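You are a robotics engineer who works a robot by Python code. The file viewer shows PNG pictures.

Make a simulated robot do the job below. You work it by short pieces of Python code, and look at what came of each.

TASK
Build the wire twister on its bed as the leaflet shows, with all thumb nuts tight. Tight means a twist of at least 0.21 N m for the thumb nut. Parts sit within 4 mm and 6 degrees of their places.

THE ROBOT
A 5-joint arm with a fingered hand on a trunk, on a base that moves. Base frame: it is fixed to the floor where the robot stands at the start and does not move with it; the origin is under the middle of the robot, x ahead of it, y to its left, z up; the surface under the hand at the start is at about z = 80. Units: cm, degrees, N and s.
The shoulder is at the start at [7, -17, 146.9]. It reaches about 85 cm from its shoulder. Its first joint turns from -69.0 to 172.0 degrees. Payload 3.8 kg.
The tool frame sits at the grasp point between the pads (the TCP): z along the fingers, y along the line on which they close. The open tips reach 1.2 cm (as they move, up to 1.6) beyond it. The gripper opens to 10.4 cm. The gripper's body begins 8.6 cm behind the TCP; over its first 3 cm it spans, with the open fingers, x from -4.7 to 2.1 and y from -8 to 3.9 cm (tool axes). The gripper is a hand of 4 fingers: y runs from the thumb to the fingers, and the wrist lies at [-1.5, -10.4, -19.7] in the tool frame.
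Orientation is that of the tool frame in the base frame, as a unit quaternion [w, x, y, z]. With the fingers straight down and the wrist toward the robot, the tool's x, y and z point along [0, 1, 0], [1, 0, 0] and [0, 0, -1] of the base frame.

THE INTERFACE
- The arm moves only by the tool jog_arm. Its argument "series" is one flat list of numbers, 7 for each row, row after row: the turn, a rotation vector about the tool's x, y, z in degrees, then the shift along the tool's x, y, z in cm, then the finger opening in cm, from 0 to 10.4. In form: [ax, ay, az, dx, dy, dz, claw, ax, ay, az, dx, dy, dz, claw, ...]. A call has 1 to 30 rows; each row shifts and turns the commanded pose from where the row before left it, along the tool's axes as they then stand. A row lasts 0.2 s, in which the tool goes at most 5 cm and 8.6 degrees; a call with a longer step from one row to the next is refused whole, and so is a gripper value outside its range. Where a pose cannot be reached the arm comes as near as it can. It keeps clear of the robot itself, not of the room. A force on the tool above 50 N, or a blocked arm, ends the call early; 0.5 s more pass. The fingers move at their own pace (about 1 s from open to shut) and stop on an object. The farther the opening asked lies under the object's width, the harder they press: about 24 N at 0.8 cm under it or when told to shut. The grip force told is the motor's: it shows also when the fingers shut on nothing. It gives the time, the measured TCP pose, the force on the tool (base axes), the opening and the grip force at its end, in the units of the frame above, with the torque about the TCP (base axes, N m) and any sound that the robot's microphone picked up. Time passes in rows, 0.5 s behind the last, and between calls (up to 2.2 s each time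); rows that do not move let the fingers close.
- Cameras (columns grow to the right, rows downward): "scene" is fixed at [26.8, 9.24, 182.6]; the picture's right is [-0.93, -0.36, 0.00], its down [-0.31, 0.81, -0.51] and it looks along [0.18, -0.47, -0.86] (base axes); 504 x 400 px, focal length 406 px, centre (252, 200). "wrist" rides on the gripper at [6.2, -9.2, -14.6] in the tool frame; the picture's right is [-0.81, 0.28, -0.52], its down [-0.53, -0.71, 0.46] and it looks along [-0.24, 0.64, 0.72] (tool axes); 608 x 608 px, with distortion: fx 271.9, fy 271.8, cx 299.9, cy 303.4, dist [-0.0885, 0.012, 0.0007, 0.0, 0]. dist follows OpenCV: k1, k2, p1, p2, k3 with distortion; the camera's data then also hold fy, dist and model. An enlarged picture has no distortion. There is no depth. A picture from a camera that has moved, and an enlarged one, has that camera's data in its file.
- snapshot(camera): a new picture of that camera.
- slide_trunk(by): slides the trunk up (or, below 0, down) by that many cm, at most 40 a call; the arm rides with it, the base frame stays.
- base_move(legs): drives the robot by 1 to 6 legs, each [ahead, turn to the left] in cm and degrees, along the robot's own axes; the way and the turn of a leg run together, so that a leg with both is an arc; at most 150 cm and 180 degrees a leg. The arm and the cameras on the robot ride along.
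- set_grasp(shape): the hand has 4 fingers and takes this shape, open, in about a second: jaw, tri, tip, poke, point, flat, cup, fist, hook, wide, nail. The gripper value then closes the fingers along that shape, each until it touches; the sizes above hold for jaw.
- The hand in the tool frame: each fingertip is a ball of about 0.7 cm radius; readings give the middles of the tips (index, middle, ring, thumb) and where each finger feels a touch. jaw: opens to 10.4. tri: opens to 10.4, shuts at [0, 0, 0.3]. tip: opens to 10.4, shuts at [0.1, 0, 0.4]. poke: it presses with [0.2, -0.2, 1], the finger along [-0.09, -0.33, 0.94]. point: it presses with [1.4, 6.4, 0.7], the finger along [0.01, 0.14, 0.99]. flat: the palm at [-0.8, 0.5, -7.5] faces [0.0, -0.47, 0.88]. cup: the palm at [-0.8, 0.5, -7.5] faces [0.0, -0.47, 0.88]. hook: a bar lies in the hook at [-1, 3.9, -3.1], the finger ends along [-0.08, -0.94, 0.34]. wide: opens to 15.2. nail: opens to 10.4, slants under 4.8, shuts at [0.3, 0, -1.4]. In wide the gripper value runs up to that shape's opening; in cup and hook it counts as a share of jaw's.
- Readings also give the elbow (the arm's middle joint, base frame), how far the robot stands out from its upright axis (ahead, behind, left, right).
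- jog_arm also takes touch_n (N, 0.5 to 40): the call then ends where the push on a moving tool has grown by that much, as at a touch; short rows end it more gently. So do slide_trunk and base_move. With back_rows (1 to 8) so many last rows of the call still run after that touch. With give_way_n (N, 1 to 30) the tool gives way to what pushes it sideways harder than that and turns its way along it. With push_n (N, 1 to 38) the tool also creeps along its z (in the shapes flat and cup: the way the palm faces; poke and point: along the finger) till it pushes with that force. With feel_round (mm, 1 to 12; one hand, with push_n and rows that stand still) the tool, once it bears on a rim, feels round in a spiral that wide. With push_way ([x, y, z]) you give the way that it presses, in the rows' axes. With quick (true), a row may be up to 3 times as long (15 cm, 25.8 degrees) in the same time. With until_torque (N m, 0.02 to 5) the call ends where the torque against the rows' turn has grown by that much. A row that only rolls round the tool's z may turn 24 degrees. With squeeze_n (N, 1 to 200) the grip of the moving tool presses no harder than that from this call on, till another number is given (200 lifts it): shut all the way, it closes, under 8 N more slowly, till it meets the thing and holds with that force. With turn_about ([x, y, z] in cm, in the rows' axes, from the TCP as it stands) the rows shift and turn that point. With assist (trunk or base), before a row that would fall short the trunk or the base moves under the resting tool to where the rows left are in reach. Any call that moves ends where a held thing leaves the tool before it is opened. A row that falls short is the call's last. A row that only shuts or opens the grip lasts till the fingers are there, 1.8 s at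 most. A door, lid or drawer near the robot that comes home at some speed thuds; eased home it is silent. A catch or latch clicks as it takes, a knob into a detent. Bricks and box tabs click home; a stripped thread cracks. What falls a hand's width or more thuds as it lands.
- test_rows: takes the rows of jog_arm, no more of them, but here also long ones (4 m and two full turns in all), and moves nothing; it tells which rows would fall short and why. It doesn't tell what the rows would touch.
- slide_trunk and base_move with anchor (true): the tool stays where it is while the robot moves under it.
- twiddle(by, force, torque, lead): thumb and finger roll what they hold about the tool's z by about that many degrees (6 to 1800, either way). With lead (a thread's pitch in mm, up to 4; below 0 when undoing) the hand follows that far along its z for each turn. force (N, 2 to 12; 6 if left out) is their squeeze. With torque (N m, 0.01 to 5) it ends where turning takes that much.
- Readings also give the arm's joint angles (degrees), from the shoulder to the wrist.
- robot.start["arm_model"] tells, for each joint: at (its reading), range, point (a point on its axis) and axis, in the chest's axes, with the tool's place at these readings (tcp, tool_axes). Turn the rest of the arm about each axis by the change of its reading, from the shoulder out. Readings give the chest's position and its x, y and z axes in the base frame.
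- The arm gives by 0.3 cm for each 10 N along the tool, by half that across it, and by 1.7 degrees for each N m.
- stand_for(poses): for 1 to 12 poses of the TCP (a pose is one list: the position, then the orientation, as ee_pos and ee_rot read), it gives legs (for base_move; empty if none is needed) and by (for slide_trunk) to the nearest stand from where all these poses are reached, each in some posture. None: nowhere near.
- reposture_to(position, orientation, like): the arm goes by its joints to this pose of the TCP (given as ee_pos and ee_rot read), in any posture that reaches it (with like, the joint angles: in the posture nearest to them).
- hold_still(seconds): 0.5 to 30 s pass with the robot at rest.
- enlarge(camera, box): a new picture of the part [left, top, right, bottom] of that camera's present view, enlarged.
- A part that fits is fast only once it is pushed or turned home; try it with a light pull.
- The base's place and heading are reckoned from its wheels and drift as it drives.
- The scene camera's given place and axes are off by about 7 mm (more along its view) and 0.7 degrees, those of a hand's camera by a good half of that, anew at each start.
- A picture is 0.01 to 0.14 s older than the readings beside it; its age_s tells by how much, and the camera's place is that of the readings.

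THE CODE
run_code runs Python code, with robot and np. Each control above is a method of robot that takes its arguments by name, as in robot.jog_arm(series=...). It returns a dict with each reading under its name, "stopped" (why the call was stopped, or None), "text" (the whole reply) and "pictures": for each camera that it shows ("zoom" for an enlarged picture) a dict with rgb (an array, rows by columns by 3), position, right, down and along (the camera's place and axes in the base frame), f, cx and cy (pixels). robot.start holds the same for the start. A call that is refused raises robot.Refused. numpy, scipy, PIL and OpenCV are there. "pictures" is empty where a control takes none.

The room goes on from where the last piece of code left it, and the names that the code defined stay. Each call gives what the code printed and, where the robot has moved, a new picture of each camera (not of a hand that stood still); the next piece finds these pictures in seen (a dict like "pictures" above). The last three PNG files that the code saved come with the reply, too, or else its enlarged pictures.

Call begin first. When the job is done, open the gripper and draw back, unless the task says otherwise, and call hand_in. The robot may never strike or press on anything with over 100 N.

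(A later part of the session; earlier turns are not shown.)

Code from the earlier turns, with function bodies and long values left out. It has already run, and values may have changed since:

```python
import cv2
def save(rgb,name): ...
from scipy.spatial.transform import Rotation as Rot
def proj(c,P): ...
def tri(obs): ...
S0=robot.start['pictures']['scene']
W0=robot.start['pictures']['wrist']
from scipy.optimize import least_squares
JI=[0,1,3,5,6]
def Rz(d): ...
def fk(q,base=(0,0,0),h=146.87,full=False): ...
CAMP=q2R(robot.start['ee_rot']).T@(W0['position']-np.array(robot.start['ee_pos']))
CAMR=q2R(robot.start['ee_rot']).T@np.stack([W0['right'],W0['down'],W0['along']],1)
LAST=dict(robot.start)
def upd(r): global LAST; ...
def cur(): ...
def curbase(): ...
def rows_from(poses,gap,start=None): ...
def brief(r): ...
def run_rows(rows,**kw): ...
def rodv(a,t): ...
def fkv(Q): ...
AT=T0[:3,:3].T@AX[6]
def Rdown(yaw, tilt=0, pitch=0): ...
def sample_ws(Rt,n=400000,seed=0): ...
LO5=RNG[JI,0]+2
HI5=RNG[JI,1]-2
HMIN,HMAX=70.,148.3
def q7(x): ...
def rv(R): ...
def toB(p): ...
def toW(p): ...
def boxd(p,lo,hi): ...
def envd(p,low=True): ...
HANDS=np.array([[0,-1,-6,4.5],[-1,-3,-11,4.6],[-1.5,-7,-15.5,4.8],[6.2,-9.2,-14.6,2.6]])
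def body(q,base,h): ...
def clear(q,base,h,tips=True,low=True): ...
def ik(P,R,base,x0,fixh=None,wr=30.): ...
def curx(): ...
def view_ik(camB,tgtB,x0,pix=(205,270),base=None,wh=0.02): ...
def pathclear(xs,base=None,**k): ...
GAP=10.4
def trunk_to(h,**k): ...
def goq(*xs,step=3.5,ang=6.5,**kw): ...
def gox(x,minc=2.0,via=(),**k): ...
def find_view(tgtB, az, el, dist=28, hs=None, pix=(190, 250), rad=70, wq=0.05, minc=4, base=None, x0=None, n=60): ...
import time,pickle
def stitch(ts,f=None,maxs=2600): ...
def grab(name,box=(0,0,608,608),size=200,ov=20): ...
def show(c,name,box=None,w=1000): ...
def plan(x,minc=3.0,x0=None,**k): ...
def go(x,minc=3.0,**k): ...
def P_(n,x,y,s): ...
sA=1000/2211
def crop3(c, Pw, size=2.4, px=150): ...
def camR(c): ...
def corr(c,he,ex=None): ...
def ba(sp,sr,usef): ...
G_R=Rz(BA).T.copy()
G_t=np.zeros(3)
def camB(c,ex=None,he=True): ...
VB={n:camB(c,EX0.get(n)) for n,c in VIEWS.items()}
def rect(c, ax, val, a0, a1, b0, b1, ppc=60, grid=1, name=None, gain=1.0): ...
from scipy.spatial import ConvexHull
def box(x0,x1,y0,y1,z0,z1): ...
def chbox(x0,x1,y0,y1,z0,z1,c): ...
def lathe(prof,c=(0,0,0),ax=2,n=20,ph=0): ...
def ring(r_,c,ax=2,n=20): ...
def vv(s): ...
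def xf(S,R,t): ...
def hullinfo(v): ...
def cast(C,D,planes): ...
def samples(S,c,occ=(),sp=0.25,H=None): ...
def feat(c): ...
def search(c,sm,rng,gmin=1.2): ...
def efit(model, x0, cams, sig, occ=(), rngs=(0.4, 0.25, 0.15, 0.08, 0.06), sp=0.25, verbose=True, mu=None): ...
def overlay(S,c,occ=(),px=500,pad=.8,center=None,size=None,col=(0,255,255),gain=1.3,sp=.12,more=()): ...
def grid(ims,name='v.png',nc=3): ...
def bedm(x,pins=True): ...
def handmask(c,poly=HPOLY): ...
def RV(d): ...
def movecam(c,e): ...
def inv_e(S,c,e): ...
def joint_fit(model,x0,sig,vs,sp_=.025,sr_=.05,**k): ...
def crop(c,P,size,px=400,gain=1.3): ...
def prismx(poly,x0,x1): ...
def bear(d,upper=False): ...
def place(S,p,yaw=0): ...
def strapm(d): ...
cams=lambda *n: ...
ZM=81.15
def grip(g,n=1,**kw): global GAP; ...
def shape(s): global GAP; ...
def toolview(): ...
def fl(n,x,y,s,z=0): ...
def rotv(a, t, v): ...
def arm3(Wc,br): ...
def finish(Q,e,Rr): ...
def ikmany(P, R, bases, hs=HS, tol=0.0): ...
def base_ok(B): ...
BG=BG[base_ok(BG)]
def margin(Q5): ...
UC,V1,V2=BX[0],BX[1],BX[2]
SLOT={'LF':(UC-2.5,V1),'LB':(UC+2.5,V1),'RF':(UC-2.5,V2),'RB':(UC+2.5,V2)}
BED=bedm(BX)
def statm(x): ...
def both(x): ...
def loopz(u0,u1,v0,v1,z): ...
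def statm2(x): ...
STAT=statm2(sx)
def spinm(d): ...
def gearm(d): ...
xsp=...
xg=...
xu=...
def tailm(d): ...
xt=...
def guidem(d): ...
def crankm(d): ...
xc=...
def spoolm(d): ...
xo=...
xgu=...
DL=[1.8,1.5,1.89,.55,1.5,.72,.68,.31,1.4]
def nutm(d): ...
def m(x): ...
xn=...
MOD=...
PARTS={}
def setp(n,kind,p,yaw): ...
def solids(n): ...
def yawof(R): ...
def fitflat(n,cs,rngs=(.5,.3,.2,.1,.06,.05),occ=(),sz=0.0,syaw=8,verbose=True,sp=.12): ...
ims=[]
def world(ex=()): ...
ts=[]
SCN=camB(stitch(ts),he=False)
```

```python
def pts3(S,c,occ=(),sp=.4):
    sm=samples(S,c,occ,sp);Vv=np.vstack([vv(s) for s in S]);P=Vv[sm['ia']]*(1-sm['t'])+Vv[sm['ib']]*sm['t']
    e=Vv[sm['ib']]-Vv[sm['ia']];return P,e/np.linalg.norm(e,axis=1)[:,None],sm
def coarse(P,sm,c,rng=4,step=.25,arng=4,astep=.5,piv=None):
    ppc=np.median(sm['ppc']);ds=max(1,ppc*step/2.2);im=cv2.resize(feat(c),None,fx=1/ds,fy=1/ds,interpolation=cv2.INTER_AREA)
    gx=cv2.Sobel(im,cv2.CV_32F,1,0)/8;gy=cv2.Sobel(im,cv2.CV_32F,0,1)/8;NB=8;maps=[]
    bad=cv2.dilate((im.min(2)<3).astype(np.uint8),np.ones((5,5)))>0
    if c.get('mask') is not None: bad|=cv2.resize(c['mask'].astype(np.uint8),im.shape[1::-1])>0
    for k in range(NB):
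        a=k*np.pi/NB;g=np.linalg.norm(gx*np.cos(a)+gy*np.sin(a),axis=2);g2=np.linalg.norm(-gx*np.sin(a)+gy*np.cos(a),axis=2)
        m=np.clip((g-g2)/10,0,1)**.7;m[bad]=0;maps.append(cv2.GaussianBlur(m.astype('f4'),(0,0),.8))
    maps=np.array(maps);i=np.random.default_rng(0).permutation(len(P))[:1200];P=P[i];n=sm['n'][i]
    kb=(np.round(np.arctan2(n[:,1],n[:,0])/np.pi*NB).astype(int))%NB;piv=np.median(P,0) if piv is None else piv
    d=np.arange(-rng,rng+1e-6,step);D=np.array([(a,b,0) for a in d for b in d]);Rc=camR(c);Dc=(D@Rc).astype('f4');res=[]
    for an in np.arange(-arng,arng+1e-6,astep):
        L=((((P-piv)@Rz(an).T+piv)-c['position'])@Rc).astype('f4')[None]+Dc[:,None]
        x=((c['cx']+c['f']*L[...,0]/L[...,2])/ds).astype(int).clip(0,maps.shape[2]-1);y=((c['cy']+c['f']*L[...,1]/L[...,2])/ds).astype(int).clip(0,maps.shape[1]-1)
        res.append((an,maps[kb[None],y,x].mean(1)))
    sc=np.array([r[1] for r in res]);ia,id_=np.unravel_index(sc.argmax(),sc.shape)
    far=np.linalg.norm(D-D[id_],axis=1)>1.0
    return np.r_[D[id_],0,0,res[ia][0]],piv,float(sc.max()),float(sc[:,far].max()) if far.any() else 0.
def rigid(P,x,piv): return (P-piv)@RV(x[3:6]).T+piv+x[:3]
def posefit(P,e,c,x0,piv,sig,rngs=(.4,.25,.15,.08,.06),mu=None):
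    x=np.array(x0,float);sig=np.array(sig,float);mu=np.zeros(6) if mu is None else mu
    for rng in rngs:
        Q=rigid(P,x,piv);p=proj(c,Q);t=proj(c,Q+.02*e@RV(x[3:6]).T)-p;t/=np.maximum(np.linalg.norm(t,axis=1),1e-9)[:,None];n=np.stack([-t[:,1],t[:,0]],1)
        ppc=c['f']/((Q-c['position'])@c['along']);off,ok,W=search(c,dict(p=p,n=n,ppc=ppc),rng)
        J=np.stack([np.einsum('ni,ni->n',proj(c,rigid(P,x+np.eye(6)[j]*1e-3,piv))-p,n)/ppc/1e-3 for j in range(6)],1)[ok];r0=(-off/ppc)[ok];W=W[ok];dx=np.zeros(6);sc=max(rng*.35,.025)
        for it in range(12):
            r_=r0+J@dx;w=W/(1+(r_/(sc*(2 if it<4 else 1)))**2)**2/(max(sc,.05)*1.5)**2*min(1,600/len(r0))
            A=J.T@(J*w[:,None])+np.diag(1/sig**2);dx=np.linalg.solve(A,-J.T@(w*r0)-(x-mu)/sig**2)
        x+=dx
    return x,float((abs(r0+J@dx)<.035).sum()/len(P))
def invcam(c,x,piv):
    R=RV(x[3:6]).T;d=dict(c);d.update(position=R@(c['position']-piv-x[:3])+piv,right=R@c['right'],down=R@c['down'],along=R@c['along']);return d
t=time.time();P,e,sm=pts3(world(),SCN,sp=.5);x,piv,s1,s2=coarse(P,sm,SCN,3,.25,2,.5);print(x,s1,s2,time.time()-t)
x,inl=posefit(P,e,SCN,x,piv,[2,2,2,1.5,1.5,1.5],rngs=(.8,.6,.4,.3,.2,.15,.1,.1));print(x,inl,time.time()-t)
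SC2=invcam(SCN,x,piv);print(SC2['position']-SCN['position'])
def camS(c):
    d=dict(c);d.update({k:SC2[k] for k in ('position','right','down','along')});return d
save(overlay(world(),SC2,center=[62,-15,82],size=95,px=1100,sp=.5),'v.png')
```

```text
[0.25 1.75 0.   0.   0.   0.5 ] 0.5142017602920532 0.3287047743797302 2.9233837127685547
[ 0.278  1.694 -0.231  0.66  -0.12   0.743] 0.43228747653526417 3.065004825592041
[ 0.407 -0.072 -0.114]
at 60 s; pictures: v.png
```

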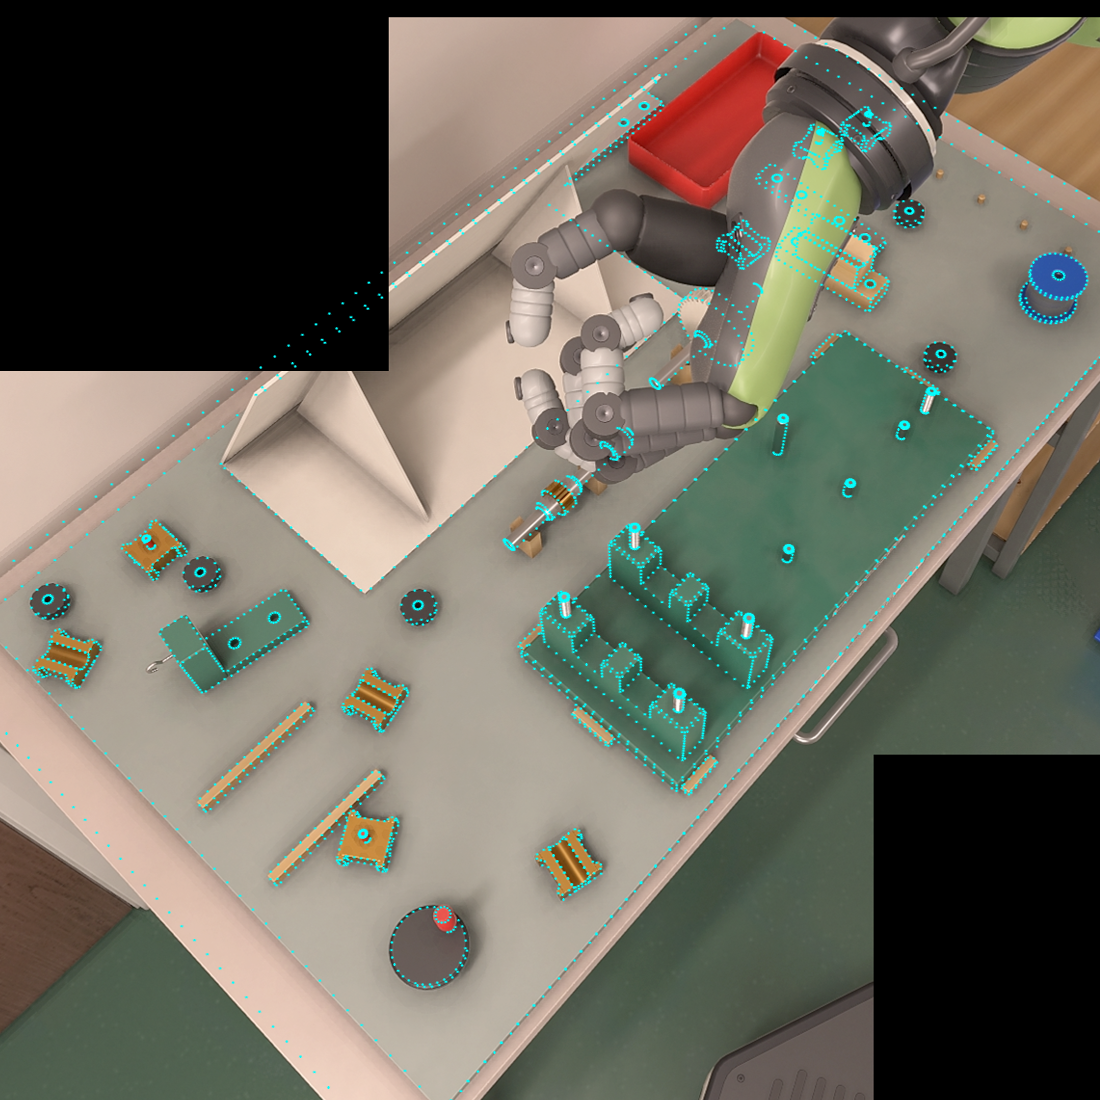

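```python
def leafd(p):
    o=np.array([90.1,0,81.5]);e=np.array([-15.0,0,26.0]);L=np.linalg.norm(e);e=e/L;n=np.array([e[2],0,-e[0]])
    l=np.stack([(p-o)@e,p[...,1],(p-o)@n],-1);d=boxd(l,[0,-43.9,-.1],[L,-1.6,.4])
    for v_ in (-10.1,-35.4):
        d=np.minimum(d,np.maximum.reduce([abs(p[...,1]-v_)-.2,-(p[...,0]-71.8)*.866+(p[...,2]-81.3)*.5,l[...,2]]))
    return d
def envd(p,low=True):
    d=dict(bench=boxd(p,[37.5,-82.3,0],[97,25.8,ZM]),wall=97-p[...,0],leaf=leafd(p),shelf=boxd(p,[36,-200,0],[120,-85,200]),tray=boxd(p,[77,-76.5,80],[88.5,-53.5,85.3]),bins=boxd(p,[-60,-200,0],[24,-86,70]))
    if low:
        d['head']=boxd(p,[40.5,-20,80],[56.5,-7.5,92.5]);d['parts']=boxd(p,[39,-76,80],[94,21,89.8 ])
    return d
def chain(pts,n=3):
    pts=np.array(pts,float);return np.vstack([a+(b-a)*np.linspace(0,1,n+1)[:-1,None] for a,b in zip(pts[:-1],pts[1:])]+[pts[-1:]])
def handsph(sh,g):
    y=g/2+.7;th=chain([(0,-y-.1,.3,.8),(0,-y-.9,-1.9,.88),(0,-y-2.6+.27*g,-5.4,1.1),(0,-3,-8.6,1.6)])
    ring_=chain([(-2.7,3,-8.6,.9),(-2.7,2.2,-3.9,.8),(-2.6,-.6,-4.1,.7)])
    if sh=='tri':
        f=[chain([(x,y,.38,.7),(x,y+1.55,-.75,.72),(x,y+3.2-.15*g,-3.6,.82),(x,3.6,-8.5,.9)]) for x in (.9,-.95)]+[ring_]
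    else:
        f=[chain([(.05,y,.38,.7),(.2,y+.8,-1.25,.72),(.5,y+2.1-.13*g,-3.6,.82),(.9,3.6,-8.5,.9)]),ring_,chain([(-1,3.6,-8.6,.9),(-1,3,-3,.8),(-.9,0,-2.8,.72)])]
    return np.vstack([th]+f+[HANDS[1:]])
def soldist(S,sph):
    d=np.full(len(sph),99.)
    for s in S:
        if isinstance(s,tuple): continue
        if boxd(sph[:,:3],s.min(0),s.max(0)).min()>7: continue
        eq=ConvexHull(s).equations;dd=np.maximum((sph[:,:3]@eq[:,:3].T+eq[:,3]).max(1),boxd(sph[:,:3],s.min(0),s.max(0)));d=np.minimum(d,dd-sph[:,3])
    return d
def handclear(P,R,sh,g,ex=(),table=False):
    s=handsph(sh,g);s=np.c_[s[:,:3]@R.T+P,s[:,3]];o={}
    for n in PARTS:
        if n not in ex and PARTS[n].get('on',True): o[n]=soldist(solids(n),s).min()
    o['bed']=soldist(BED,s).min();o['stat']=soldist(STAT[:8],s).min()
    for k,v in envd(s[:,:3],False).items():
        if table or k!='bench': o[k]=(v-s[:,3]).min()
    return [(k,round(float(o[k]),2)) for k in sorted(o,key=o.get)[:3]]
def jac(Q):
    P,R,pts,axs=fkv(Q);J=np.zeros((len(Q),6,6));J[:,:3,:5]=np.swapaxes(np.cross(axs,P[:,None]-pts),1,2)*np.pi/180;J[:,3:,:5]=np.swapaxes(axs,1,2);J[:,2,5]=1
    return P,R,pts,J
def armclear(P,R,pts,B,h):
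    # P,R,pts in chest frames; B bases in the bench frame
    Rb=rodv([0,0,1],np.radians(B[:,2]));o=np.c_[B[:,:2],h]
    S=[pts[:,1]+(pts[:,2]-pts[:,1])*s for s in (0,.25,.5,.75,1)]+[pts[:,2]+(pts[:,3]-pts[:,2])*s for s in (.25,.5,.75,1)];rad=np.array([8,7.2,7.2,7.2,7.2,5.9,5.6,5.3,5])
    S=np.stack(S,1);Sw=np.einsum('nij,nkj->nki',Rb,S)+o[:,None]
    c=np.min([(v-rad).min(1) for v in envd(Sw).values()],0)
    Hh=np.concatenate([S[:,5:],P[:,None]+np.einsum('nij,kj->nki',R,np.r_[HANDS[1:,:3],[[0,0,0]]])],1);rh=np.r_[rad[5:],HANDS[1:,3],6]
    cs=(boxd(Hh,[-22,-13,-200],[14,13,12])-rh).min(1)
    return np.minimum(c,cs)
_wsc={}
def stands(P,R,near=None,hmax=140,hmin=98,wc=1.,wn=.03,n=300000,top=4,show=True,flt=None):
    a=R@AT;yaw=np.degrees(np.arctan2(a[1],a[0]));Rt=Rz(-yaw)@R;key=tuple(Rt.round(3).ravel())+(n,)
    if key not in _wsc:
        if len(_wsc)>12: _wsc.clear()
        _wsc[key]=sample_ws(Rt,n)
    Q,Pc,Y,_=_wsc[key];th=(yaw-Y+180)%360-180;h=P[2]-Pc[:,2]
    B=np.c_[P[:2]-np.einsum('nij,nj->ni',rodv([0,0,1],np.radians(th)),Pc)[:,:2],th]
    m=base_ok(B)&(B[:,0]>-40)&(h<hmax)&(h>hmin)&(margin(Q[:,JI])>6)&(Q[:,3]>14)
    if flt: m&=flt(B)
    Q,B,h=Q[m],B[m],h[m]
    if not len(Q):
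        if show: print('no stand')
        return []
    Pc,Rc,pts,J=jac(Q);cl=armclear(Pc,Rc,pts,B,h);Ji=np.linalg.inv(J+1e-9*np.eye(6))
    dh=np.linalg.norm(Ji[:,5,:2],axis=1);dr=np.linalg.norm(Ji[:,5,3:],axis=1);dq=np.linalg.norm(Ji[:,:5,:2],axis=(1,2));mg=margin(Q[:,JI])
    sc=wc*(np.minimum(dh,8)+np.minimum(dr,4)*2+np.minimum(dq,24)/3)+np.maximum(8-cl,0)*.8+np.maximum(22-mg,0)*.25+np.maximum(35-Q[:,3],0)*.1+100*(cl<2)+np.maximum(B[:,0]-7,0)*.3*(B[:,1]<45)
    if near is not None: sc=sc+wn*(np.linalg.norm(B[:,:2]-near[:2],axis=1)+.4*abs((B[:,2]-near[2]+180)%360-180))
    out=[]
    for i in np.argsort(sc)[:3000]:
        if any(np.linalg.norm(B[i,:2]-o['B'][:2])+.4*abs(B[i,2]-o['B'][2])<22 and abs(Q[i,0]-o['x'][0])<50 for o in out): continue
        out.append(dict(B=B[i],x=np.r_[Q[i,JI],h[i]],sc=sc[i]))
        if show: print('  B',B[i].round(0),'x',out[-1]['x'].round(0),'cl %.1f dh %.1f dr %.1f dq %.1f sc %.1f'%(cl[i],dh[i],dr[i],dq[i],sc[i]))
        if len(out)>=top: break
    return out
for yaw in (90,-90,0,180):
    print('place yaw',yaw);st=stands(np.array([UC,-13.5,87.3]),Rdown(yaw),top=5)
for n in ('L1','L2','L3','L4'):
    a=PARTS[n]
    for dy in (0,180):
        R=Rdown(yawof(a['R'])+dy);P=a['p']+[0,0,1.25];print(n,dy,handclear(P,R,'tri',4.8,[n]),handclear(P,R,'tip',4.8,[n]));st=stands(P,R,wc=.3,top=2)
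```

```text
place yaw 90
  B [ -2. -38.  59.] x [-44. 125. 113.  -1. 102. 117.] cl 10.0 dh 1.3 dr 0.3 dq 4.7 sc 3.4
  B [ -1. -20.  41.] x [-45. 122. 119.   4.  84. 119.] cl 10.0 dh 1.4 dr 0.2 dq 4.9 sc 3.6
  B [ 2. -5. 23.] x [-46. 125. 117.  16.  71. 119.] cl 10.0 dh 1.6 dr 0.3 dq 4.9 sc 4.3
  B [  4. -51.  79.] x [-50. 116. 111. -14. 108. 123.] cl 10.0 dh 0.8 dr 0.2 dq 4.5 sc 4.3
  B [-12. -51. 112.] x [-48.  63.  43.  32.  80. 139.] cl 10.0 dh 1.1 dr 0.5 dq 3.9 sc 4.6
place yaw -90
  B [-1. 46.  7.] x [ 25.  41.  37. -61.  80. 139.] cl 10.2 dh 1.5 dr 1.1 dq 5.4 sc 5.4
  B [-18.  20.  33.] x [ 25.  41.  37. -77. 100. 139.] cl 10.2 dh 1.7 dr 1.1 dq 4.9 sc 5.5
  B [-21.   2.  46.] x [ 26.  38.  39. -86. 112. 140.] cl 10.2 dh 1.8 dr 1.2 dq 5.0 sc 5.9
  B [12. 55. -8.] x [ 26.  38.  39. -55.  68. 140.] cl 10.2 dh 1.4 dr 1.2 dq 6.2 sc 5.9
  B [ 4. 26. 13.] x [ -6.  36.  91. -94. 104. 140.] cl 10.2 dh 1.4 dr 1.5 dq 5.2 sc 6.3
place yaw 0
  B [  7.  33. -13.] x [-48. 128. 105.  -6. 118. 118.] cl 9.7 dh 1.0 dr 0.4 dq 4.4 sc 4.2
  B [ 7. 45. 30.] x [-46.  60.  36.  34.  83. 140.] cl 9.7 dh 1.2 dr 0.6 dq 4.0 sc 4.3
  B [-10.  32.  48.] x [-46.  60.  36.  23.  97. 140.] cl 9.7 dh 1.3 dr 0.6 dq 4.4 sc 4.6
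  B [ 18.  48. -24.] x [-45. 124.  85.  22. 106. 114.] cl 9.7 dh 1.6 dr 0.6 dq 4.6 sc 4.6
  B [-0. 24. 14.] x [-55.  96. 102. -21. 108. 131.] cl 9.7 dh 0.7 dr 0.1 dq 4.7 sc 5.1
place yaw 180
  B [ 58.  58. -36.] x [ 31.  40.  27. -83. 115. 140.] cl 9.7 dh 1.8 dr 0.9 dq 4.8 sc 6.0
  B [ 40.  57. -24.] x [ 38.  40.  23. -91. 123. 137.] cl 9.7 dh 2.2 dr 1.0 dq 5.5 sc 7.3
  B [  7. -48.  79.] x [-56. 133.  89.  54.  44. 119.] cl 9.7 dh 1.8 dr 0.7 dq 4.6 sc 7.6
  B [ 9. 34. -5.] x [  46.   23.   18. -100.  153.  140.] cl 9.7 dh 1.8 dr 0.9 dq 5.6 sc 9.5
  B [ 23.  51. -11.] x [ 45.  38.  16. -96. 134. 136.] cl 9.7 dh 2.1 dr 0.9 dq 5.9 sc 9.8
L1 0 [('stat', 6.25), ('leaf', 21.55), ('wall', 48.13)] [('leaf', 22.49), ('wall', 49.2), ('tray', 61.82)]
  B [ 31.  59. -45.] x [-44. 125. 113.  -1. 102. 112.] cl 9.2 dh 1.3 dr 0.3 dq 4.7 sc 1.0
  B [ 48.  61. -61.] x [-44. 124. 104.  17.  88. 112.] cl 9.2 dh 1.5 dr 0.4 dq 4.6 sc 1.1
L1 180 [('crank', 5.67), ('leaf', 22.36), ('wall', 42.63)] [('crank', 5.67), ('leaf', 22.36), ('wall', 42.63)]
  B [ 62.  66. -50.] x [ 23.  33.  39. -89. 124. 139.] cl 7.3 dh 1.5 dr 1.2 dq 4.9 sc 2.2
  B [ 44.  67. -36.] x [ 31.  30.  29. -92. 135. 139.] cl 7.3 dh 1.6 dr 1.0 dq 4.9 sc 2.7
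L2 0 [('stat', 1.43), ('tail', 4.0), ('N1', 4.78)] [('stat', 2.34), ('N1', 4.78), ('tail', 5.14)]
  B [ 31.  55. -23.] x [-44. 124. 102.  13.  97. 111.] cl 7.3 dh 1.4 dr 0.4 dq 4.5 sc 1.7
  B [16. 51. 39.] x [-44.  54.  41.  30.  73. 140.] cl 7.3 dh 1.0 dr 0.6 dq 3.8 sc 1.7
L2 180 [('stat', 2.33), ('leaf', 4.17), ('tail', 5.01)] [('stat', 2.33), ('leaf', 4.17), ('tail', 5.01)]
  B [ 58.  72. -27.] x [ 23.  35.  36. -84. 119. 140.] cl 5.6 dh 1.4 dr 1.0 dq 4.7 sc 3.4
  B [ 37.  62. -11.] x [ 28.  29.  34. -93. 134. 140.] cl 5.6 dh 1.6 dr 1.1 dq 4.9 sc 3.7
L3 0 [('tray', -0.3), ('guide', 0.85), ('gear', 4.75)] [('tray', 0.73), ('guide', 0.85), ('gear', 4.75)]
  B [  7. -17.  61.] x [-45.  54.  34.  13. 107. 138.] cl 7.3 dh 1.4 dr 0.8 dq 5.5 sc 2.3
  B [  7. -51.  42.] x [  3.  28.  77. -55.  52. 139.] cl 7.3 dh 1.7 dr 2.2 dq 7.1 sc 3.1
L3 180 [('guide', 0.04), ('tray', 0.65), ('leaf', 3.31)] [('tray', 0.65), ('guide', 0.72), ('leaf', 3.31)]
no stand
L4 0 [('N5', 0.9), ('tail', 3.62), ('wall', 6.02)] [('N5', 1.9), ('tail', 3.62), ('wall', 7.52)]
  B [ 48.  60. -15.] x [-43. 125. 113.   4.  95. 112.] cl 7.3 dh 1.4 dr 0.2 dq 4.8 sc 1.6
  B [30. 56. 50.] x [-44.  54.  41.  30.  73. 140.] cl 7.3 dh 1.0 dr 0.6 dq 3.8 sc 1.7
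L4 180 [('wall', -1.2), ('N5', 1.73), ('tail', 2.54)] [('wall', -1.2), ('N5', 1.73), ('tail', 3.48)]
  B [ 61.  80. -11.] x [ 23.  33.  39. -89. 124. 139.] cl -1.6 dh 1.5 dr 1.2 dq 4.9 sc 109.3
  B [46. 70.  2.] x [ 31.  30.  29. -92. 135. 139.] cl -1.6 dh 1.6 dr 1.0 dq 4.9 sc 109.8
at 60 s; pictures: none, as the robot has not moved
```

```python
def score_sol(Q,B,h):
    Pc,Rc,pts,J=jac(Q);cl=armclear(Pc,Rc,pts,B,h);Ji=np.linalg.inv(J+1e-9*np.eye(6))
    dh=np.linalg.norm(Ji[:,5,:2],axis=1);dr=np.linalg.norm(Ji[:,5,3:],axis=1);dq=np.linalg.norm(Ji[:,:5,:2],axis=(1,2));mg=margin(Q[:,JI])
    cond=np.minimum(dh,8)+np.minimum(dr,4)*2+np.minimum(dq,24)/3
    rest=np.maximum(8-cl,0)*.8+np.maximum(22-mg,0)*.25+np.maximum(35-Q[:,3],0)*.1+100*(cl<2)+np.maximum(h-138,0)*.5+100*(mg<5)
    return cond,rest,cl
def multi(poses,wcs=None,grid_=None,top=3,near=None,wn=.02):
    # poses: list of lists of alternative (P,R)
    if grid_ is None:
        c=np.mean([p[0][0] for p in poses],0);grid_=BG[np.linalg.norm(BG[:,:2]-c[:2],axis=1)<92]
    Bs=grid_;tot=np.zeros(len(Bs));info=[];wcs=wcs or [1]*len(poses);alive=np.arange(len(Bs))
    for alts,wc in zip(poses,wcs):
        best=np.full(len(Bs),1e3);bx_=np.zeros((len(Bs),7))
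        for ai,(P,R) in enumerate(alts):
            s=ikmany(P,R,Bs[alive],hs=np.arange(97,147,1.))
            if not len(s): continue
            i=alive[s[:,0].astype(int)];Q=np.zeros((len(s),7));Q[:,JI]=s[:,1:6];cond,rest,cl=score_sol(Q,Bs[i],s[:,6]);sc=wc*cond+rest
            for k in np.argsort(-sc):
                if sc[k]<best[i[k]]: best[i[k]]=sc[k];bx_[i[k]]=np.r_[s[k,1:7],ai]
        tot+=best;info.append((best,bx_));alive=np.where(tot<100)[0]
        if not len(alive): print('none');return []
    tot+=np.maximum(Bs[:,0]-7.6,0)*.3*(Bs[:,1]<45)
    if near is not None: tot+=wn*(np.linalg.norm(Bs[:,:2]-near[:2],axis=1)+.4*abs((Bs[:,2]-near[2]+180)%360-180))
    out=[]
    for i in np.argsort(tot)[:2000]:
        if tot[i]>100: break
        if any(np.linalg.norm(Bs[i,:2]-o['B'][:2])+.4*abs(Bs[i,2]-o['B'][2])<18 for o in out): continue
        out.append(dict(B=Bs[i],xs=[b[1][i][:6] for b in info],alt=[int(b[1][i][6]) for b in info]));print('B',Bs[i],'tot %.1f'%tot[i])
        for b in info: print('     ',b[1][i].round(0),'%.1f'%b[0][i])
        if len(out)>=top: break
    return out
slotposes=[[(np.array([u_,v_,87.3]),Rdown(y)) for y in (90,-90)] for u_,v_ in SLOT.values()]
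pk=lambda n:[(PARTS[n]['p']+[0,0,1.25],Rdown(yawof(PARTS[n]['R'])))]
t=time.time();o=multi([pk('L1'),pk('L2')]+slotposes,[.3,.3,1,1,1,1]);print(time.time()-t);o2=multi(slotposes,top=2)
```

```text
B [ 0.  40.5  7.5] tot 37.3
      [-58. 103. 117. -41. 121. 124.   0.] 4.5
      [-50. 132.  83.  12. 128. 108.   0.] 3.7
      [  6.  37.  70. -79.  93. 141.   1.] 7.5
      [ 15.  38.  70. -87.  87. 135.   1.] 7.3
      [ 17.  39.  40. -58.  86. 145.   1.] 8.3
      [ 24.  40.  44. -67.  81. 138.   1.] 6.0
B [10.  53.  -7.5] tot 38.6
      [-54.  97. 107. -21. 102. 125.   0.] 3.2
      [-42. 136.  78.  30. 120.  99.   0.] 5.4
      [ 12.  37.  61. -66.  77. 141.   1.] 7.7
      [ 20.  38.  65. -77.  72. 134.   1.] 7.8
      [ 30.  39.  28. -47.  66. 141.   1.] 7.4
      [ 34.  40.  39. -61.  63. 133.   1.] 7.2
B [-7.5 20.5 22.5] tot 38.8
      [-15.  29. 111. -68.  52. 133.   0.] 2.5
      [-60. 140.  86.  -4. 148. 114.   0.] 5.8
      [-59. 111.  75.  52.  52. 124.   0.] 7.2
      [-55. 116.  66.  62.  59. 118.   0.] 7.6
      [  5.  36.  64. -82. 105. 144.   1.] 8.7
      [ 14.  38.  62. -87. 100. 139.   1.] 6.9
4.7293572425842285
B [ -2.5 -34.5  60. ] tot 15.6
      [-44. 125. 117.  -6. 103. 118.   0.] 3.4
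      [-45. 124. 107.   4. 101. 117.   0.] 3.5
      [-52. 106. 116.  -8.  82. 126.   0.] 4.4
      [-51. 108. 106.   2.  84. 126.   0.] 4.3
B [  0. -47.  75.] tot 16.9
      [-48. 124. 111. -10. 112. 120.   0.] 4.0
      [-49. 121. 101.  -1. 109. 120.   0.] 4.2
      [-52. 105. 114. -15.  93. 127.   0.] 4.5
      [-52. 104. 104.  -5.  92. 127.   0.] 4.3
at 60 s; pictures: none, as the robot has not moved
```

```python
SHAPE='nail'
def shape(s):
    global GAP,SHAPE
    r=upd(robot.set_grasp(shape=s));GAP=10.4;SHAPE=s;return r
def wrap(a): return (a+180)%360-180
def baseB():
    b,h=curbase();p=toB([b[0],b[1],0]);return np.array([p[0],p[1],wrap(b[2]+yawof(G_R))])
def baseW(B):
    p=toW([B[0],B[1],0]);return (p[0],p[1],B[2]-yawof(G_R))
def poseB():
    P,R=cur();return toB(P),G_R@R
def legs_for(B0,B1,vias=()):
    best=None
    import itertools
    pts=[np.array(v,float) for v in vias]+[np.array(B1[:2],float)]
    for dirs in itertools.product((1,-1),repeat=len(pts)):
        p=np.array(B0[:2]);th=B0[2];L=[];cost=0
        for q,dr in zip(pts,dirs):
            d=q-p;n=np.linalg.norm(d)
            if n>.4:
                t=wrap(np.degrees(np.arctan2(d[1],d[0]))+(180 if dr<0 else 0)-th);th+=t;cost+=abs(t);L+=[[0,t],[dr*n,0]];p=q
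        t=wrap(B1[2]-th);L.append([0,t]);cost+=abs(t)
        if best is None or cost<best[0]: best=(cost,[[float(a),float(b)] for a,b in L if abs(a)+abs(b)>.2])
    return best[1]
def roll(B0,L):
    B=np.array(B0,float);out=[B.copy()]
    for a,t in L:
        n=int(max(abs(a)/4,abs(t)/5,1))
        for i in range(n):
            B[2]+=t/n/2;B[:2]+=a/n*Rz(B[2])[:2,0];B[2]+=t/n/2;out.append(B.copy())
    return np.array(out)
def basegap(B):
    u_,v_=B[:,0],B[:,1]
    return np.minimum.reduce([np.hypot(np.maximum(np.maximum(38-u_,u_-97),0),np.maximum(np.maximum(-82-v_,v_-25.5),0))-22,np.hypot(u_-43.7,v_-21.5)-34,v_+87-31,97-31-u_,146-31-v_])
TUCK=np.array([-5,14,125,-85,90,147.])
def travel(B1,x1=None,minc=5,dry=False):
    B0=baseB();opts=[]
    for vias in ([],[(0,52)],[(2,62)]):
        L=legs_for(B0,B1,vias);path=roll(B0,L);bg=basegap(path).min()
        if bg<min(2.5,basegap(path[[0,-1]]).min()-.3) or len(L)>6: continue
        for k,x in enumerate([curx()]+([x1] if x1 is not None else [])+[TUCK]):
            c=min(clear(q7(x),baseW(b_),147) for b_ in path)
            if c[0]>=minc: opts.append((L,k,x,c,bg));break
        if opts: break
    if not opts: raise Exception('no base path')
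    L,k,x,c,bg=opts[0];print('legs',np.round(L,1).tolist(),'carry',k,c,'gap %.1f'%bg)
    if dry: return
    trunk_to(147)
    if k: go(np.r_[x[:5],147])
    r=upd(robot.base_move(legs=L));print('base',baseB(),r['stopped'] or '')
    if r['stopped']: raise Exception('base stopped: '+r['text'])
    return r
def newton(P,R,seed,B=None,free=(0,0,0),hw=0.003):
    # bench-frame IK; free: weights relax rotation about tool x,y,z (deg of slack)
    base=baseW(baseB() if B is None else B);Pw=toW(P);Rw=G_R.T@R;wr=np.array([60./(1+f*8) for f in free]);seed=np.array(seed,float)
    def f(x):
        p,r=fk(q7(x),base,x[5]);return np.r_[p-Pw,wr*rv(Rw.T@r),1e-4*(x[:5]-seed[:5]),hw*(x[5]-seed[5])]
    lo=np.r_[LO5,HMIN];hi=np.r_[HI5,HMAX];s=least_squares(f,np.clip(seed,lo+1e-3,hi-1e-3),bounds=(lo,hi),xtol=1e-8,ftol=1e-9,max_nfev=80)
    p,r=fk(q7(s.x),base,s.x[5]);return s.x,float(np.linalg.norm(p-Pw)),np.degrees(rv(Rw.T@r))
PALM=np.array([(345,245),(356,234),(373,222),(402,222),(450,238),(500,248),(545,264),(560,255),(608,242),(608,608),(585,608),(515,535),(476,445),(436,420),(400,371),(380,330),(360,290)],float)
def addmask(c,fing=True):
    handmask(c,PALM);m=c['mask'].astype(np.uint8);P,R=poseB();sh='tri' if SHAPE in('tri','jaw') else 'tip'
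    if fing:
        s=handsph(sh,LAST['finger_gap'])[:-3];s=np.vstack([s,(s[1:]+s[:-1])[np.linalg.norm(s[1:,:3]-s[:-1,:3],axis=1)<1.8]/2]);Q=s[:,:3]@R.T+P
        for p,q,r_ in zip(proj(c,Q),Q,s[:,3]): cv2.circle(m,(int(p[0]),int(p[1])),int((r_*1.12+.06)*c['f']/((q-c['position'])@c['along'])),1,-1)
    c['mask']=m>0;return c
def undist(c,f=420.):
    n=int(f/272*660);K=np.array([[c['f'],0,c['cx']-.5],[0,c['fy'],c['cy']-.5],[0,0,1]]);K2=np.array([[f,0,n/2-.5],[0,f,n/2-.5],[0,0,1]])
    mx,my=cv2.initUndistortRectifyMap(K,np.array(c['dist'],float),None,K2,(n,n),cv2.CV_32FC1)
    d={k:c[k] for k in ('position','right','down','along')};d.update(rgb=cv2.remap(np.ascontiguousarray(c['rgb']),mx,my,cv2.INTER_CUBIC),f=f,cx=n/2,cy=n/2);return d
def snap():
    r=robot.snapshot(camera='wrist');return r['pictures']['wrist']
def locate(rng=3.5,arng=4,name=None,ex=()):
    global G_R,G_t
    upd(robot.hold_still(seconds=0.5));raw=undist(snap());c=addmask(camB(raw));P,e,sm=pts3(world(ex),c,sp=.4)
    k=np.linalg.norm(P-c['position'],axis=1)<75;P,e=P[k],e[k];sm={a:b[k] for a,b in sm.items()}
    x,piv,s1,s2=coarse(P,sm,c,rng,.25,arng,.5) if rng else (np.zeros(6),np.median(P,0),0,0)
    c2=invcam(c,x,piv);P,e,sm=pts3(world(ex),c2,sp=.4);k=np.linalg.norm(P-c['position'],axis=1)<75
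    x,inl=posefit(P[k],e[k],c,x,piv,[9,9,.06,.1,.1,9],rngs=(.5,.35,.25,.18,.12,.1))
    R=Rz(-x[5]);G_t=R@(G_t-piv-[x[0],x[1],0])+piv;G_R=R@G_R
    print('locate d',x,'score %.2f/%.2f inl %.2f n %d'%(s1,s2,inl,k.sum()),'base',baseB())
    c=invcam(c,x,piv)
    if name: save(overlay(world(ex),c,center=c['position']+c['along']*25,size=56,px=700,sp=.5),name)
    return c
def zoomat(PB,size=7,cam='wrist'):
    if cam=='scene':
        p=proj(dict(camS(S0)),PB)[0];d=np.linalg.norm(np.array(PB)-SC2['position']);hh=max(size/2*406/d,33);hw_=hh*1.26
        return camS(robot.enlarge(camera='scene',box=[int(max(0,p[0]-hw_)),int(max(0,p[1]-hh)),int(min(504,p[0]+hw_)),int(min(400,p[1]+hh))])['pictures']['zoom'])
    P,R=cur();c=dict(W0);Rc=R@CAMR;c.update(position=P+R@CAMP,right=Rc[:,0],down=Rc[:,1],along=Rc[:,2]);c=camB(c)
    p=proj(c,PB)[0];d=(np.array(PB)-c['position'])@c['along'];hh=int(min(max(size/2*272/d,50),300));p=np.clip(p,hh,608-hh)
    return addmask(camB(robot.enlarge(camera='wrist',box=[int(p[0]-hh),int(p[1]-hh),int(p[0]+hh),int(p[1]+hh)])['pictures']['zoom']))
shape('tri');grip(5.0,3)
c=locate(rng=1,arng=1,name='v.png') if False else None
P=PARTS['L1']['p']+[0,0,1.25];R=Rdown(yawof(PARTS['L1']['R']))
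st=stands(P,R,near=np.array([0,-10,40]),wc=.3,wn=.06,top=5,flt=lambda B:B[:,0]<8)
```

```text
B [-5. -7. 74.] x [-35.  43. 119. -91. 111. 132.] cl 9.2 dh 1.2 dr 1.2 dq 5.5 sc 2.8
  B [-9.  8. 46.] x [-26.  41. 120. -82.  83. 130.] cl 9.2 dh 1.3 dr 1.4 dq 5.8 sc 3.1
  B [  3. -16. 100.] x [-43.  36. 113. -91. 134. 138.] cl 9.2 dh 1.4 dr 1.4 dq 5.6 sc 3.6
  B [-22.  -5.  62.] x [ -4.  37.  74. -63.  81. 140.] cl 9.2 dh 1.0 dr 1.5 dq 5.6 sc 3.7
  B [-12. -24.  85.] x [ -8.  36.  83. -82. 102. 139.] cl 9.2 dh 1.1 dr 1.4 dq 5.1 sc 3.9
at 63 s; pictures: scene, wrist
```

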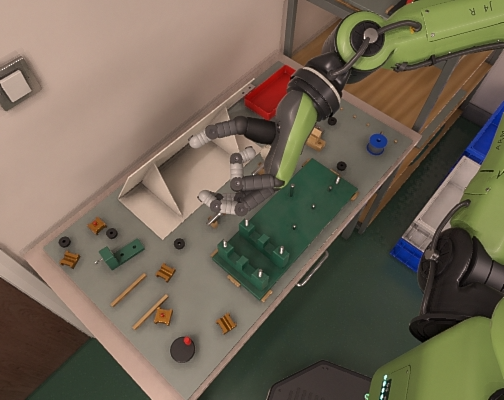

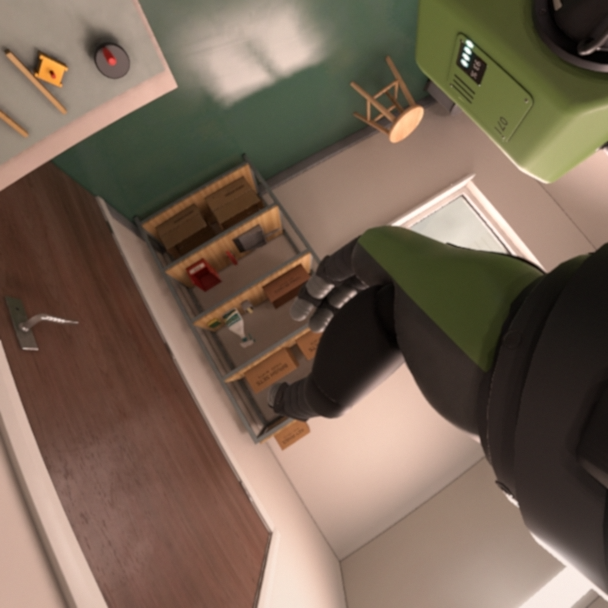

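```python
def hover(P,R,seed,up=12,free=(0,0,0)):
    x,ep,er=newton(P,R,seed,free=free);print('ik',x.round(1),'err',round(ep,2),er.round(1))
    y=x.copy();y[5]=min(x[5]+up,147.5)
    if y[5]-x[5]<up-1: y,_,_=newton(np.array(P)+[0,0,up],R,y,free=(3,3,3),hw=.02)
    return x,y
S_=st[0];travel(S_['B'],S_['x'])
x,y=hover(P,R,S_['x']);r=go(y);brief(r)
c=locate(name='v.png')
```

```text
legs [[0.0, 32.7], [-9.0, 0.0], [0.0, 19.9]] carry 0 (15.8, 'self') gap 14.6
base [-5.344 -7.211 73.125] 
ik [-33.8  42.8 119.4 -91.6 110.2 132.1] err 0.0 [ 0. -0.  0.]
t 78.3 pos [40.73, -12.18, 94.65] uv [42.378  3.373 94.65 ] q [-33.7, 42.8, 0.0, 119.7, 0.0, -91.9, 110.2] h 144.35 F [0.2, 0.1, -0.2] T [0.02, -0.03, 0.04] gap 4.97 grip 0.0  
locate d [-0.148 -0.64  -0.05   0.12   0.116 -0.535] score 0.60/0.41 inl 0.33 n 1744 base [-5.039 -7.246 73.667]
at 79 s; pictures: scene, wrist, v.png
```

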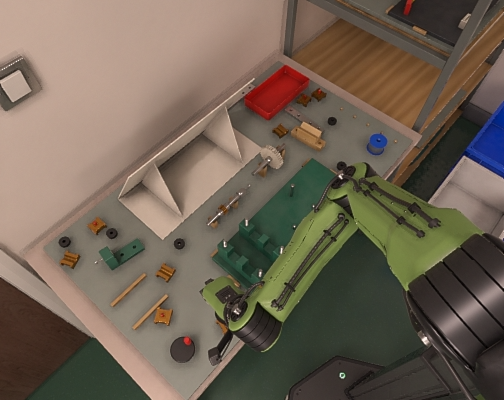

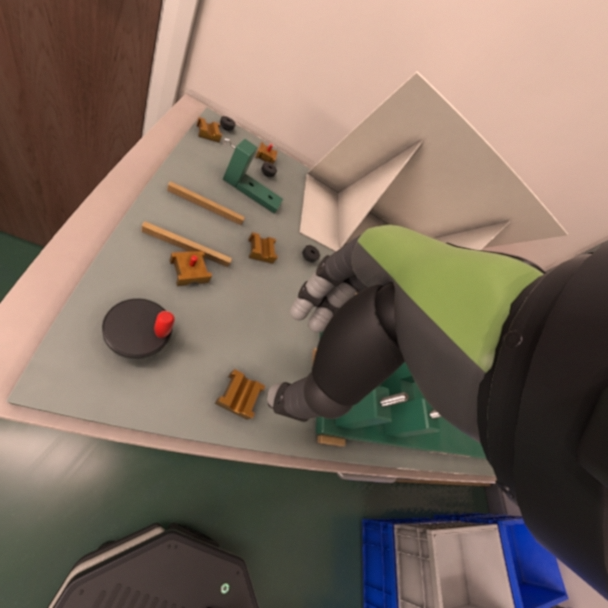

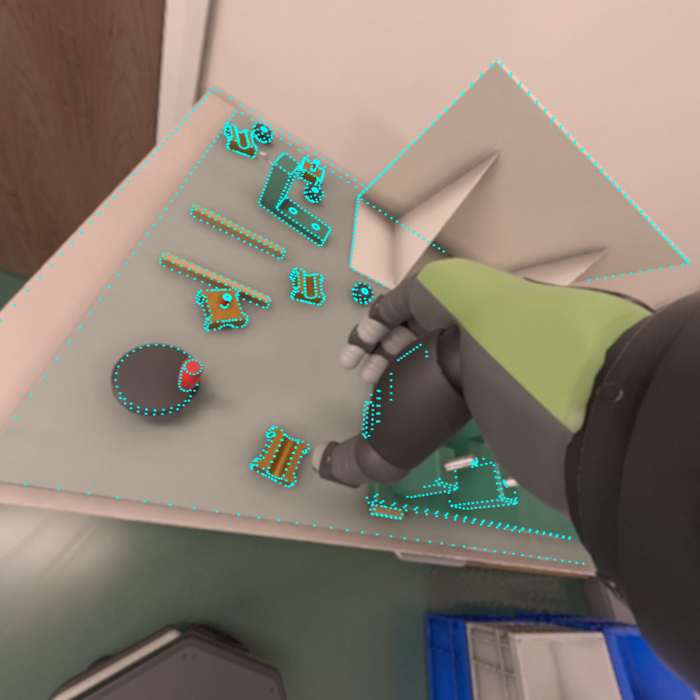

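```python
_hs0=handsph
def addmask(c,fing=True):
    handmask(c,PALM);m=c['mask'].astype(np.uint8);P,R=poseB();sh='tri' if SHAPE in('tri','jaw') else 'tip'
    if fing:
        g=LAST['finger_gap'];s=handsph(sh,g)[:-3];y=g/2+.7
        s=np.vstack([s,chain([(.15,-y-.9,-1.9,.9),(.45,-y-2.4+.27*g,-5.2,1.15),(.5,-y*.3-2.9,-7,1.7),(.5,-3,-8.6,1.75)],4)])
        s=np.vstack([s,(s[1:]+s[:-1])[np.linalg.norm(s[1:,:3]-s[:-1,:3],axis=1)<1.8]/2]);Q=s[:,:3]@R.T+P
        for p,q,r_ in zip(proj(c,Q),Q,s[:,3]): cv2.circle(m,(int(p[0]),int(p[1])),int((r_*1.1+.06)*c['f']/((q-c['position'])@c['along'])),1,-1)
    c['mask']=m>0;return c
def err(P,R):
    p,r=poseB();return P-p,np.degrees(rv(R@r.T))
def line(P,R,step=1.5,ang=4,still=1,n=None,**kw):
    p,r=poseB();d=rv(r.T@R);n=n or int(max(np.linalg.norm(P-p)/step,np.degrees(np.linalg.norm(d))/ang,0)+1)
    ps=[(p+(P-p)*s,r@Rot.from_rotvec(d*s).as_matrix()) for s in np.linspace(0,1,n+1)[1:]];ps+=[ps[-1]]*still
    return run_rows(rows_from(ps,GAP,start=(p,r)),**kw)
def moveB(P,R,free=(0,0,0),it=2,verbose=True):
    x,ep,er=newton(P,R,curx(),free=free,hw=.01)
    if ep>.1 or (abs(er)>np.array(free)*3+1).any(): raise Exception('unreachable %s %s %s'%(x,ep,er))
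    R=R@RV(er);dh=x[5]-curx()[5]
    if dh>.25: trunk_to(x[5])
    off=np.array([0,0,max(-dh,0) if dh<-.25 else 0])
    for i in range(it):
        e1,e2=err(P+off,R)
        if i and np.linalg.norm(e1)<.05 and np.linalg.norm(e2)<.3: break
        r=line(P+off,R)
        if r['stopped']: print('STOP',r['stopped']);return r
    if off[2]>0:
        r=upd(robot.slide_trunk(by=float(P[2]-poseB()[0][2])))
    if verbose: print('moveB x',curx().round(1),'err',*err(P,R),'F',LAST['wrist_force'])
    return R
def showmask(c):
    d=dict(c);im=c['rgb'].copy();im[c['mask']]=(im[c['mask']]*.7+[40,0,40]).astype(np.uint8);d['rgb']=im;return d
c=zoomat(PARTS['L1']['p']+[0,0,.7],7);fitflat('L1',[c],sz=.1);ims=[overlay(solids('L1'),showmask(c),px=450)]
P=PARTS['L1']['p']*[1,1,0]+[0,0,ZM+1.25];R=Rdown(yawof(PARTS['L1']['R']))
moveB(P+[0,0,2.5],R)
c=zoomat(PARTS['L1']['p']+[0,0,.7],7);fitflat('L1',[c],sz=.1);ims+=[overlay(solids('L1'),showmask(c),px=450)]
grid(ims);print(LAST['fingertips'])
```

```text
L1 [ 42.416   3.313  81.231 -13.866] inl 0.91 n 315
moveB x [-34.2  42.7 119.9 -92.2 110.6 134.8] err [ 0.094 -0.097 -0.2  ] [ 0.173 -0.149  0.398] F [-0.4, -0.2, 0.8]
L1 [ 42.449   3.176  81.27  -14.027] inl 0.91 n 227
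[[0.85, 3.19, 0.35], [-0.88, 3.19, 0.45], [-2.52, -0.68, -5.48], [0.0, -3.3, 0.15]]
at 82 s; pictures: scene, wrist, v.png
```

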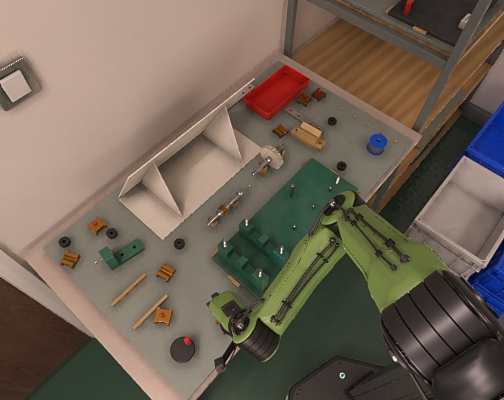

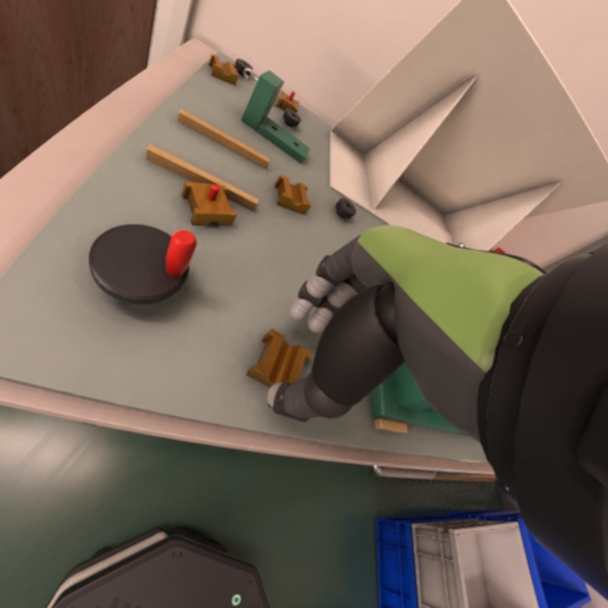

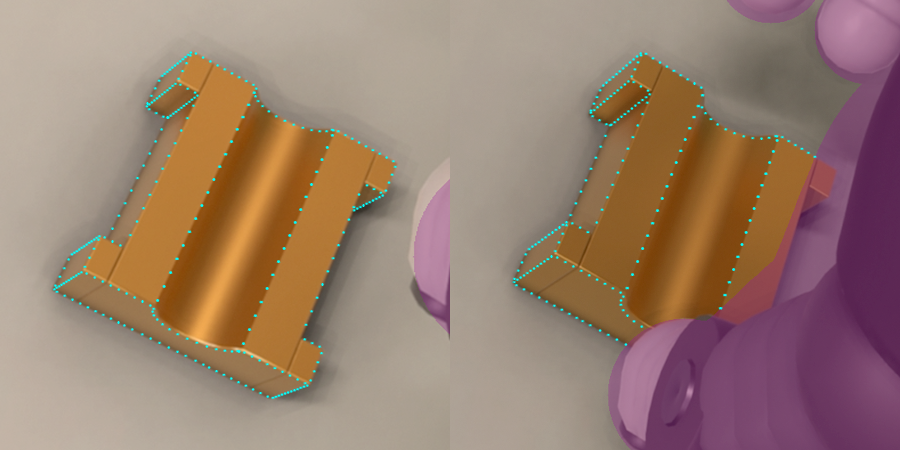

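```python
P=PARTS['L1']['p']*[1,1,0]+[0,0,ZM+1.25];R=Rdown(yawof(PARTS['L1']['R']))
def st_(P=None,R=None):
    p,r=poseB();print('z %.2f'%p[2],'err',*(err(P,R) if P is not None else ()),'h %.2f'%curx()[5],'F',G_R@LAST['wrist_force'],'T',G_R@LAST['torque'],'gap',LAST['finger_gap'],LAST['stopped'] or '')
line(P+[0,0,1.6],R,step=.5,still=2);st_(P,R)
line(P+[0,0,.3],R,step=.4,still=2,touch_n=3);st_(P,R)
for i in range(5):
    upd(robot.jog_arm(series=[0,0,0,0,0,.12,GAP]+[0,0,0,0,0,0,GAP]*3));st_(P,R)
    if LAST['wrist_force'][2]>1.2: break
print(LAST['text'])
```

```text
z 84.19 err [-0.185  0.169 -1.79 ] [ 0.119 -0.56  -0.275] h 134.77 F [-0.408  0.483  0.2  ] T [-0.004  0.009 -0.03 ] gap 4.97 
z 84.19 err [-0.189  0.179 -1.79 ] [ 0.119 -0.56  -0.275] h 134.77 F [ 0.167 -0.149  0.4  ] T [-0.019 -0.007  0.   ] gap 4.97 
z 83.93 err [-0.217  0.221 -1.53 ] [ 0.119 -0.56  -0.275] h 134.77 F [-0.316 -0.557 -0.2  ] T [-0.015 -0.017  0.   ] gap 4.97 
z 83.87 err [-0.284  0.173 -1.47 ] [ 0.13  -0.722 -0.275] h 134.77 F [ 0.668 -0.595  0.   ] T [-0.011 -0.026  0.   ] gap 4.97 
z 83.79 err [-0.3    0.188 -1.39 ] [ 0.13  -0.722 -0.275] h 134.77 F [-0.131 -0.483  0.2  ] T [-0.022  0.002 -0.01 ] gap 4.97 
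z 83.67 err [-0.286  0.151 -1.27 ] [ 0.141 -0.884 -0.173] h 134.77 F [-0.706 -0.389 -0.1  ] T [-0.006 -0.013 -0.02 ] gap 4.97 
z 83.38 err [-0.256  0.184 -0.98 ] [-0.021 -0.895 -0.173] h 134.77 F [ 0.297 -0.205  0.4  ] T [ 0.004 -0.009  0.02 ] gap 4.97 
time_s: 88.9
ee_pos: [40.58, -12.99, 83.38]
ee_rot: [-0.006, 0.889, 0.457, -0.005]
wrist_force: [0.2, -0.3, 0.4]
mean force: [-0.01, -0.48, -0.04]
torque: [0.0, -0.01, 0.02]
finger_gap: 4.97
grip_force: 0.1
shape: tri
fingertips: [[0.85, 3.19, 0.35], [-0.88, 3.19, 0.45], [-2.52, -0.68, -5.48], [0.0, -3.3, 0.15]]
joint angles: [-34.3, 41.9, 0.0, 116.6, 0.0, -88.4, 109.9]
elbow: [20.7, -33.03, 111.82]
joints allow a turn about the tool's z of: [10.0, 0.0]
trunk travel left (down, up): [-79.9, 14.1]
robot x, y, heading: [-7.57, -4.82, 52.0]
stands out: [30.8, 27.2, 30.9, 49.7]
chest position: [-7.51, -4.94, 134.77]
chest axes: [[0.6166, 0.7873, 0.0], [-0.7873, 0.6166, 0.0002], [0.0002, -0.0002, 1.0]]
at 89 s; pictures: scene, wrist
```

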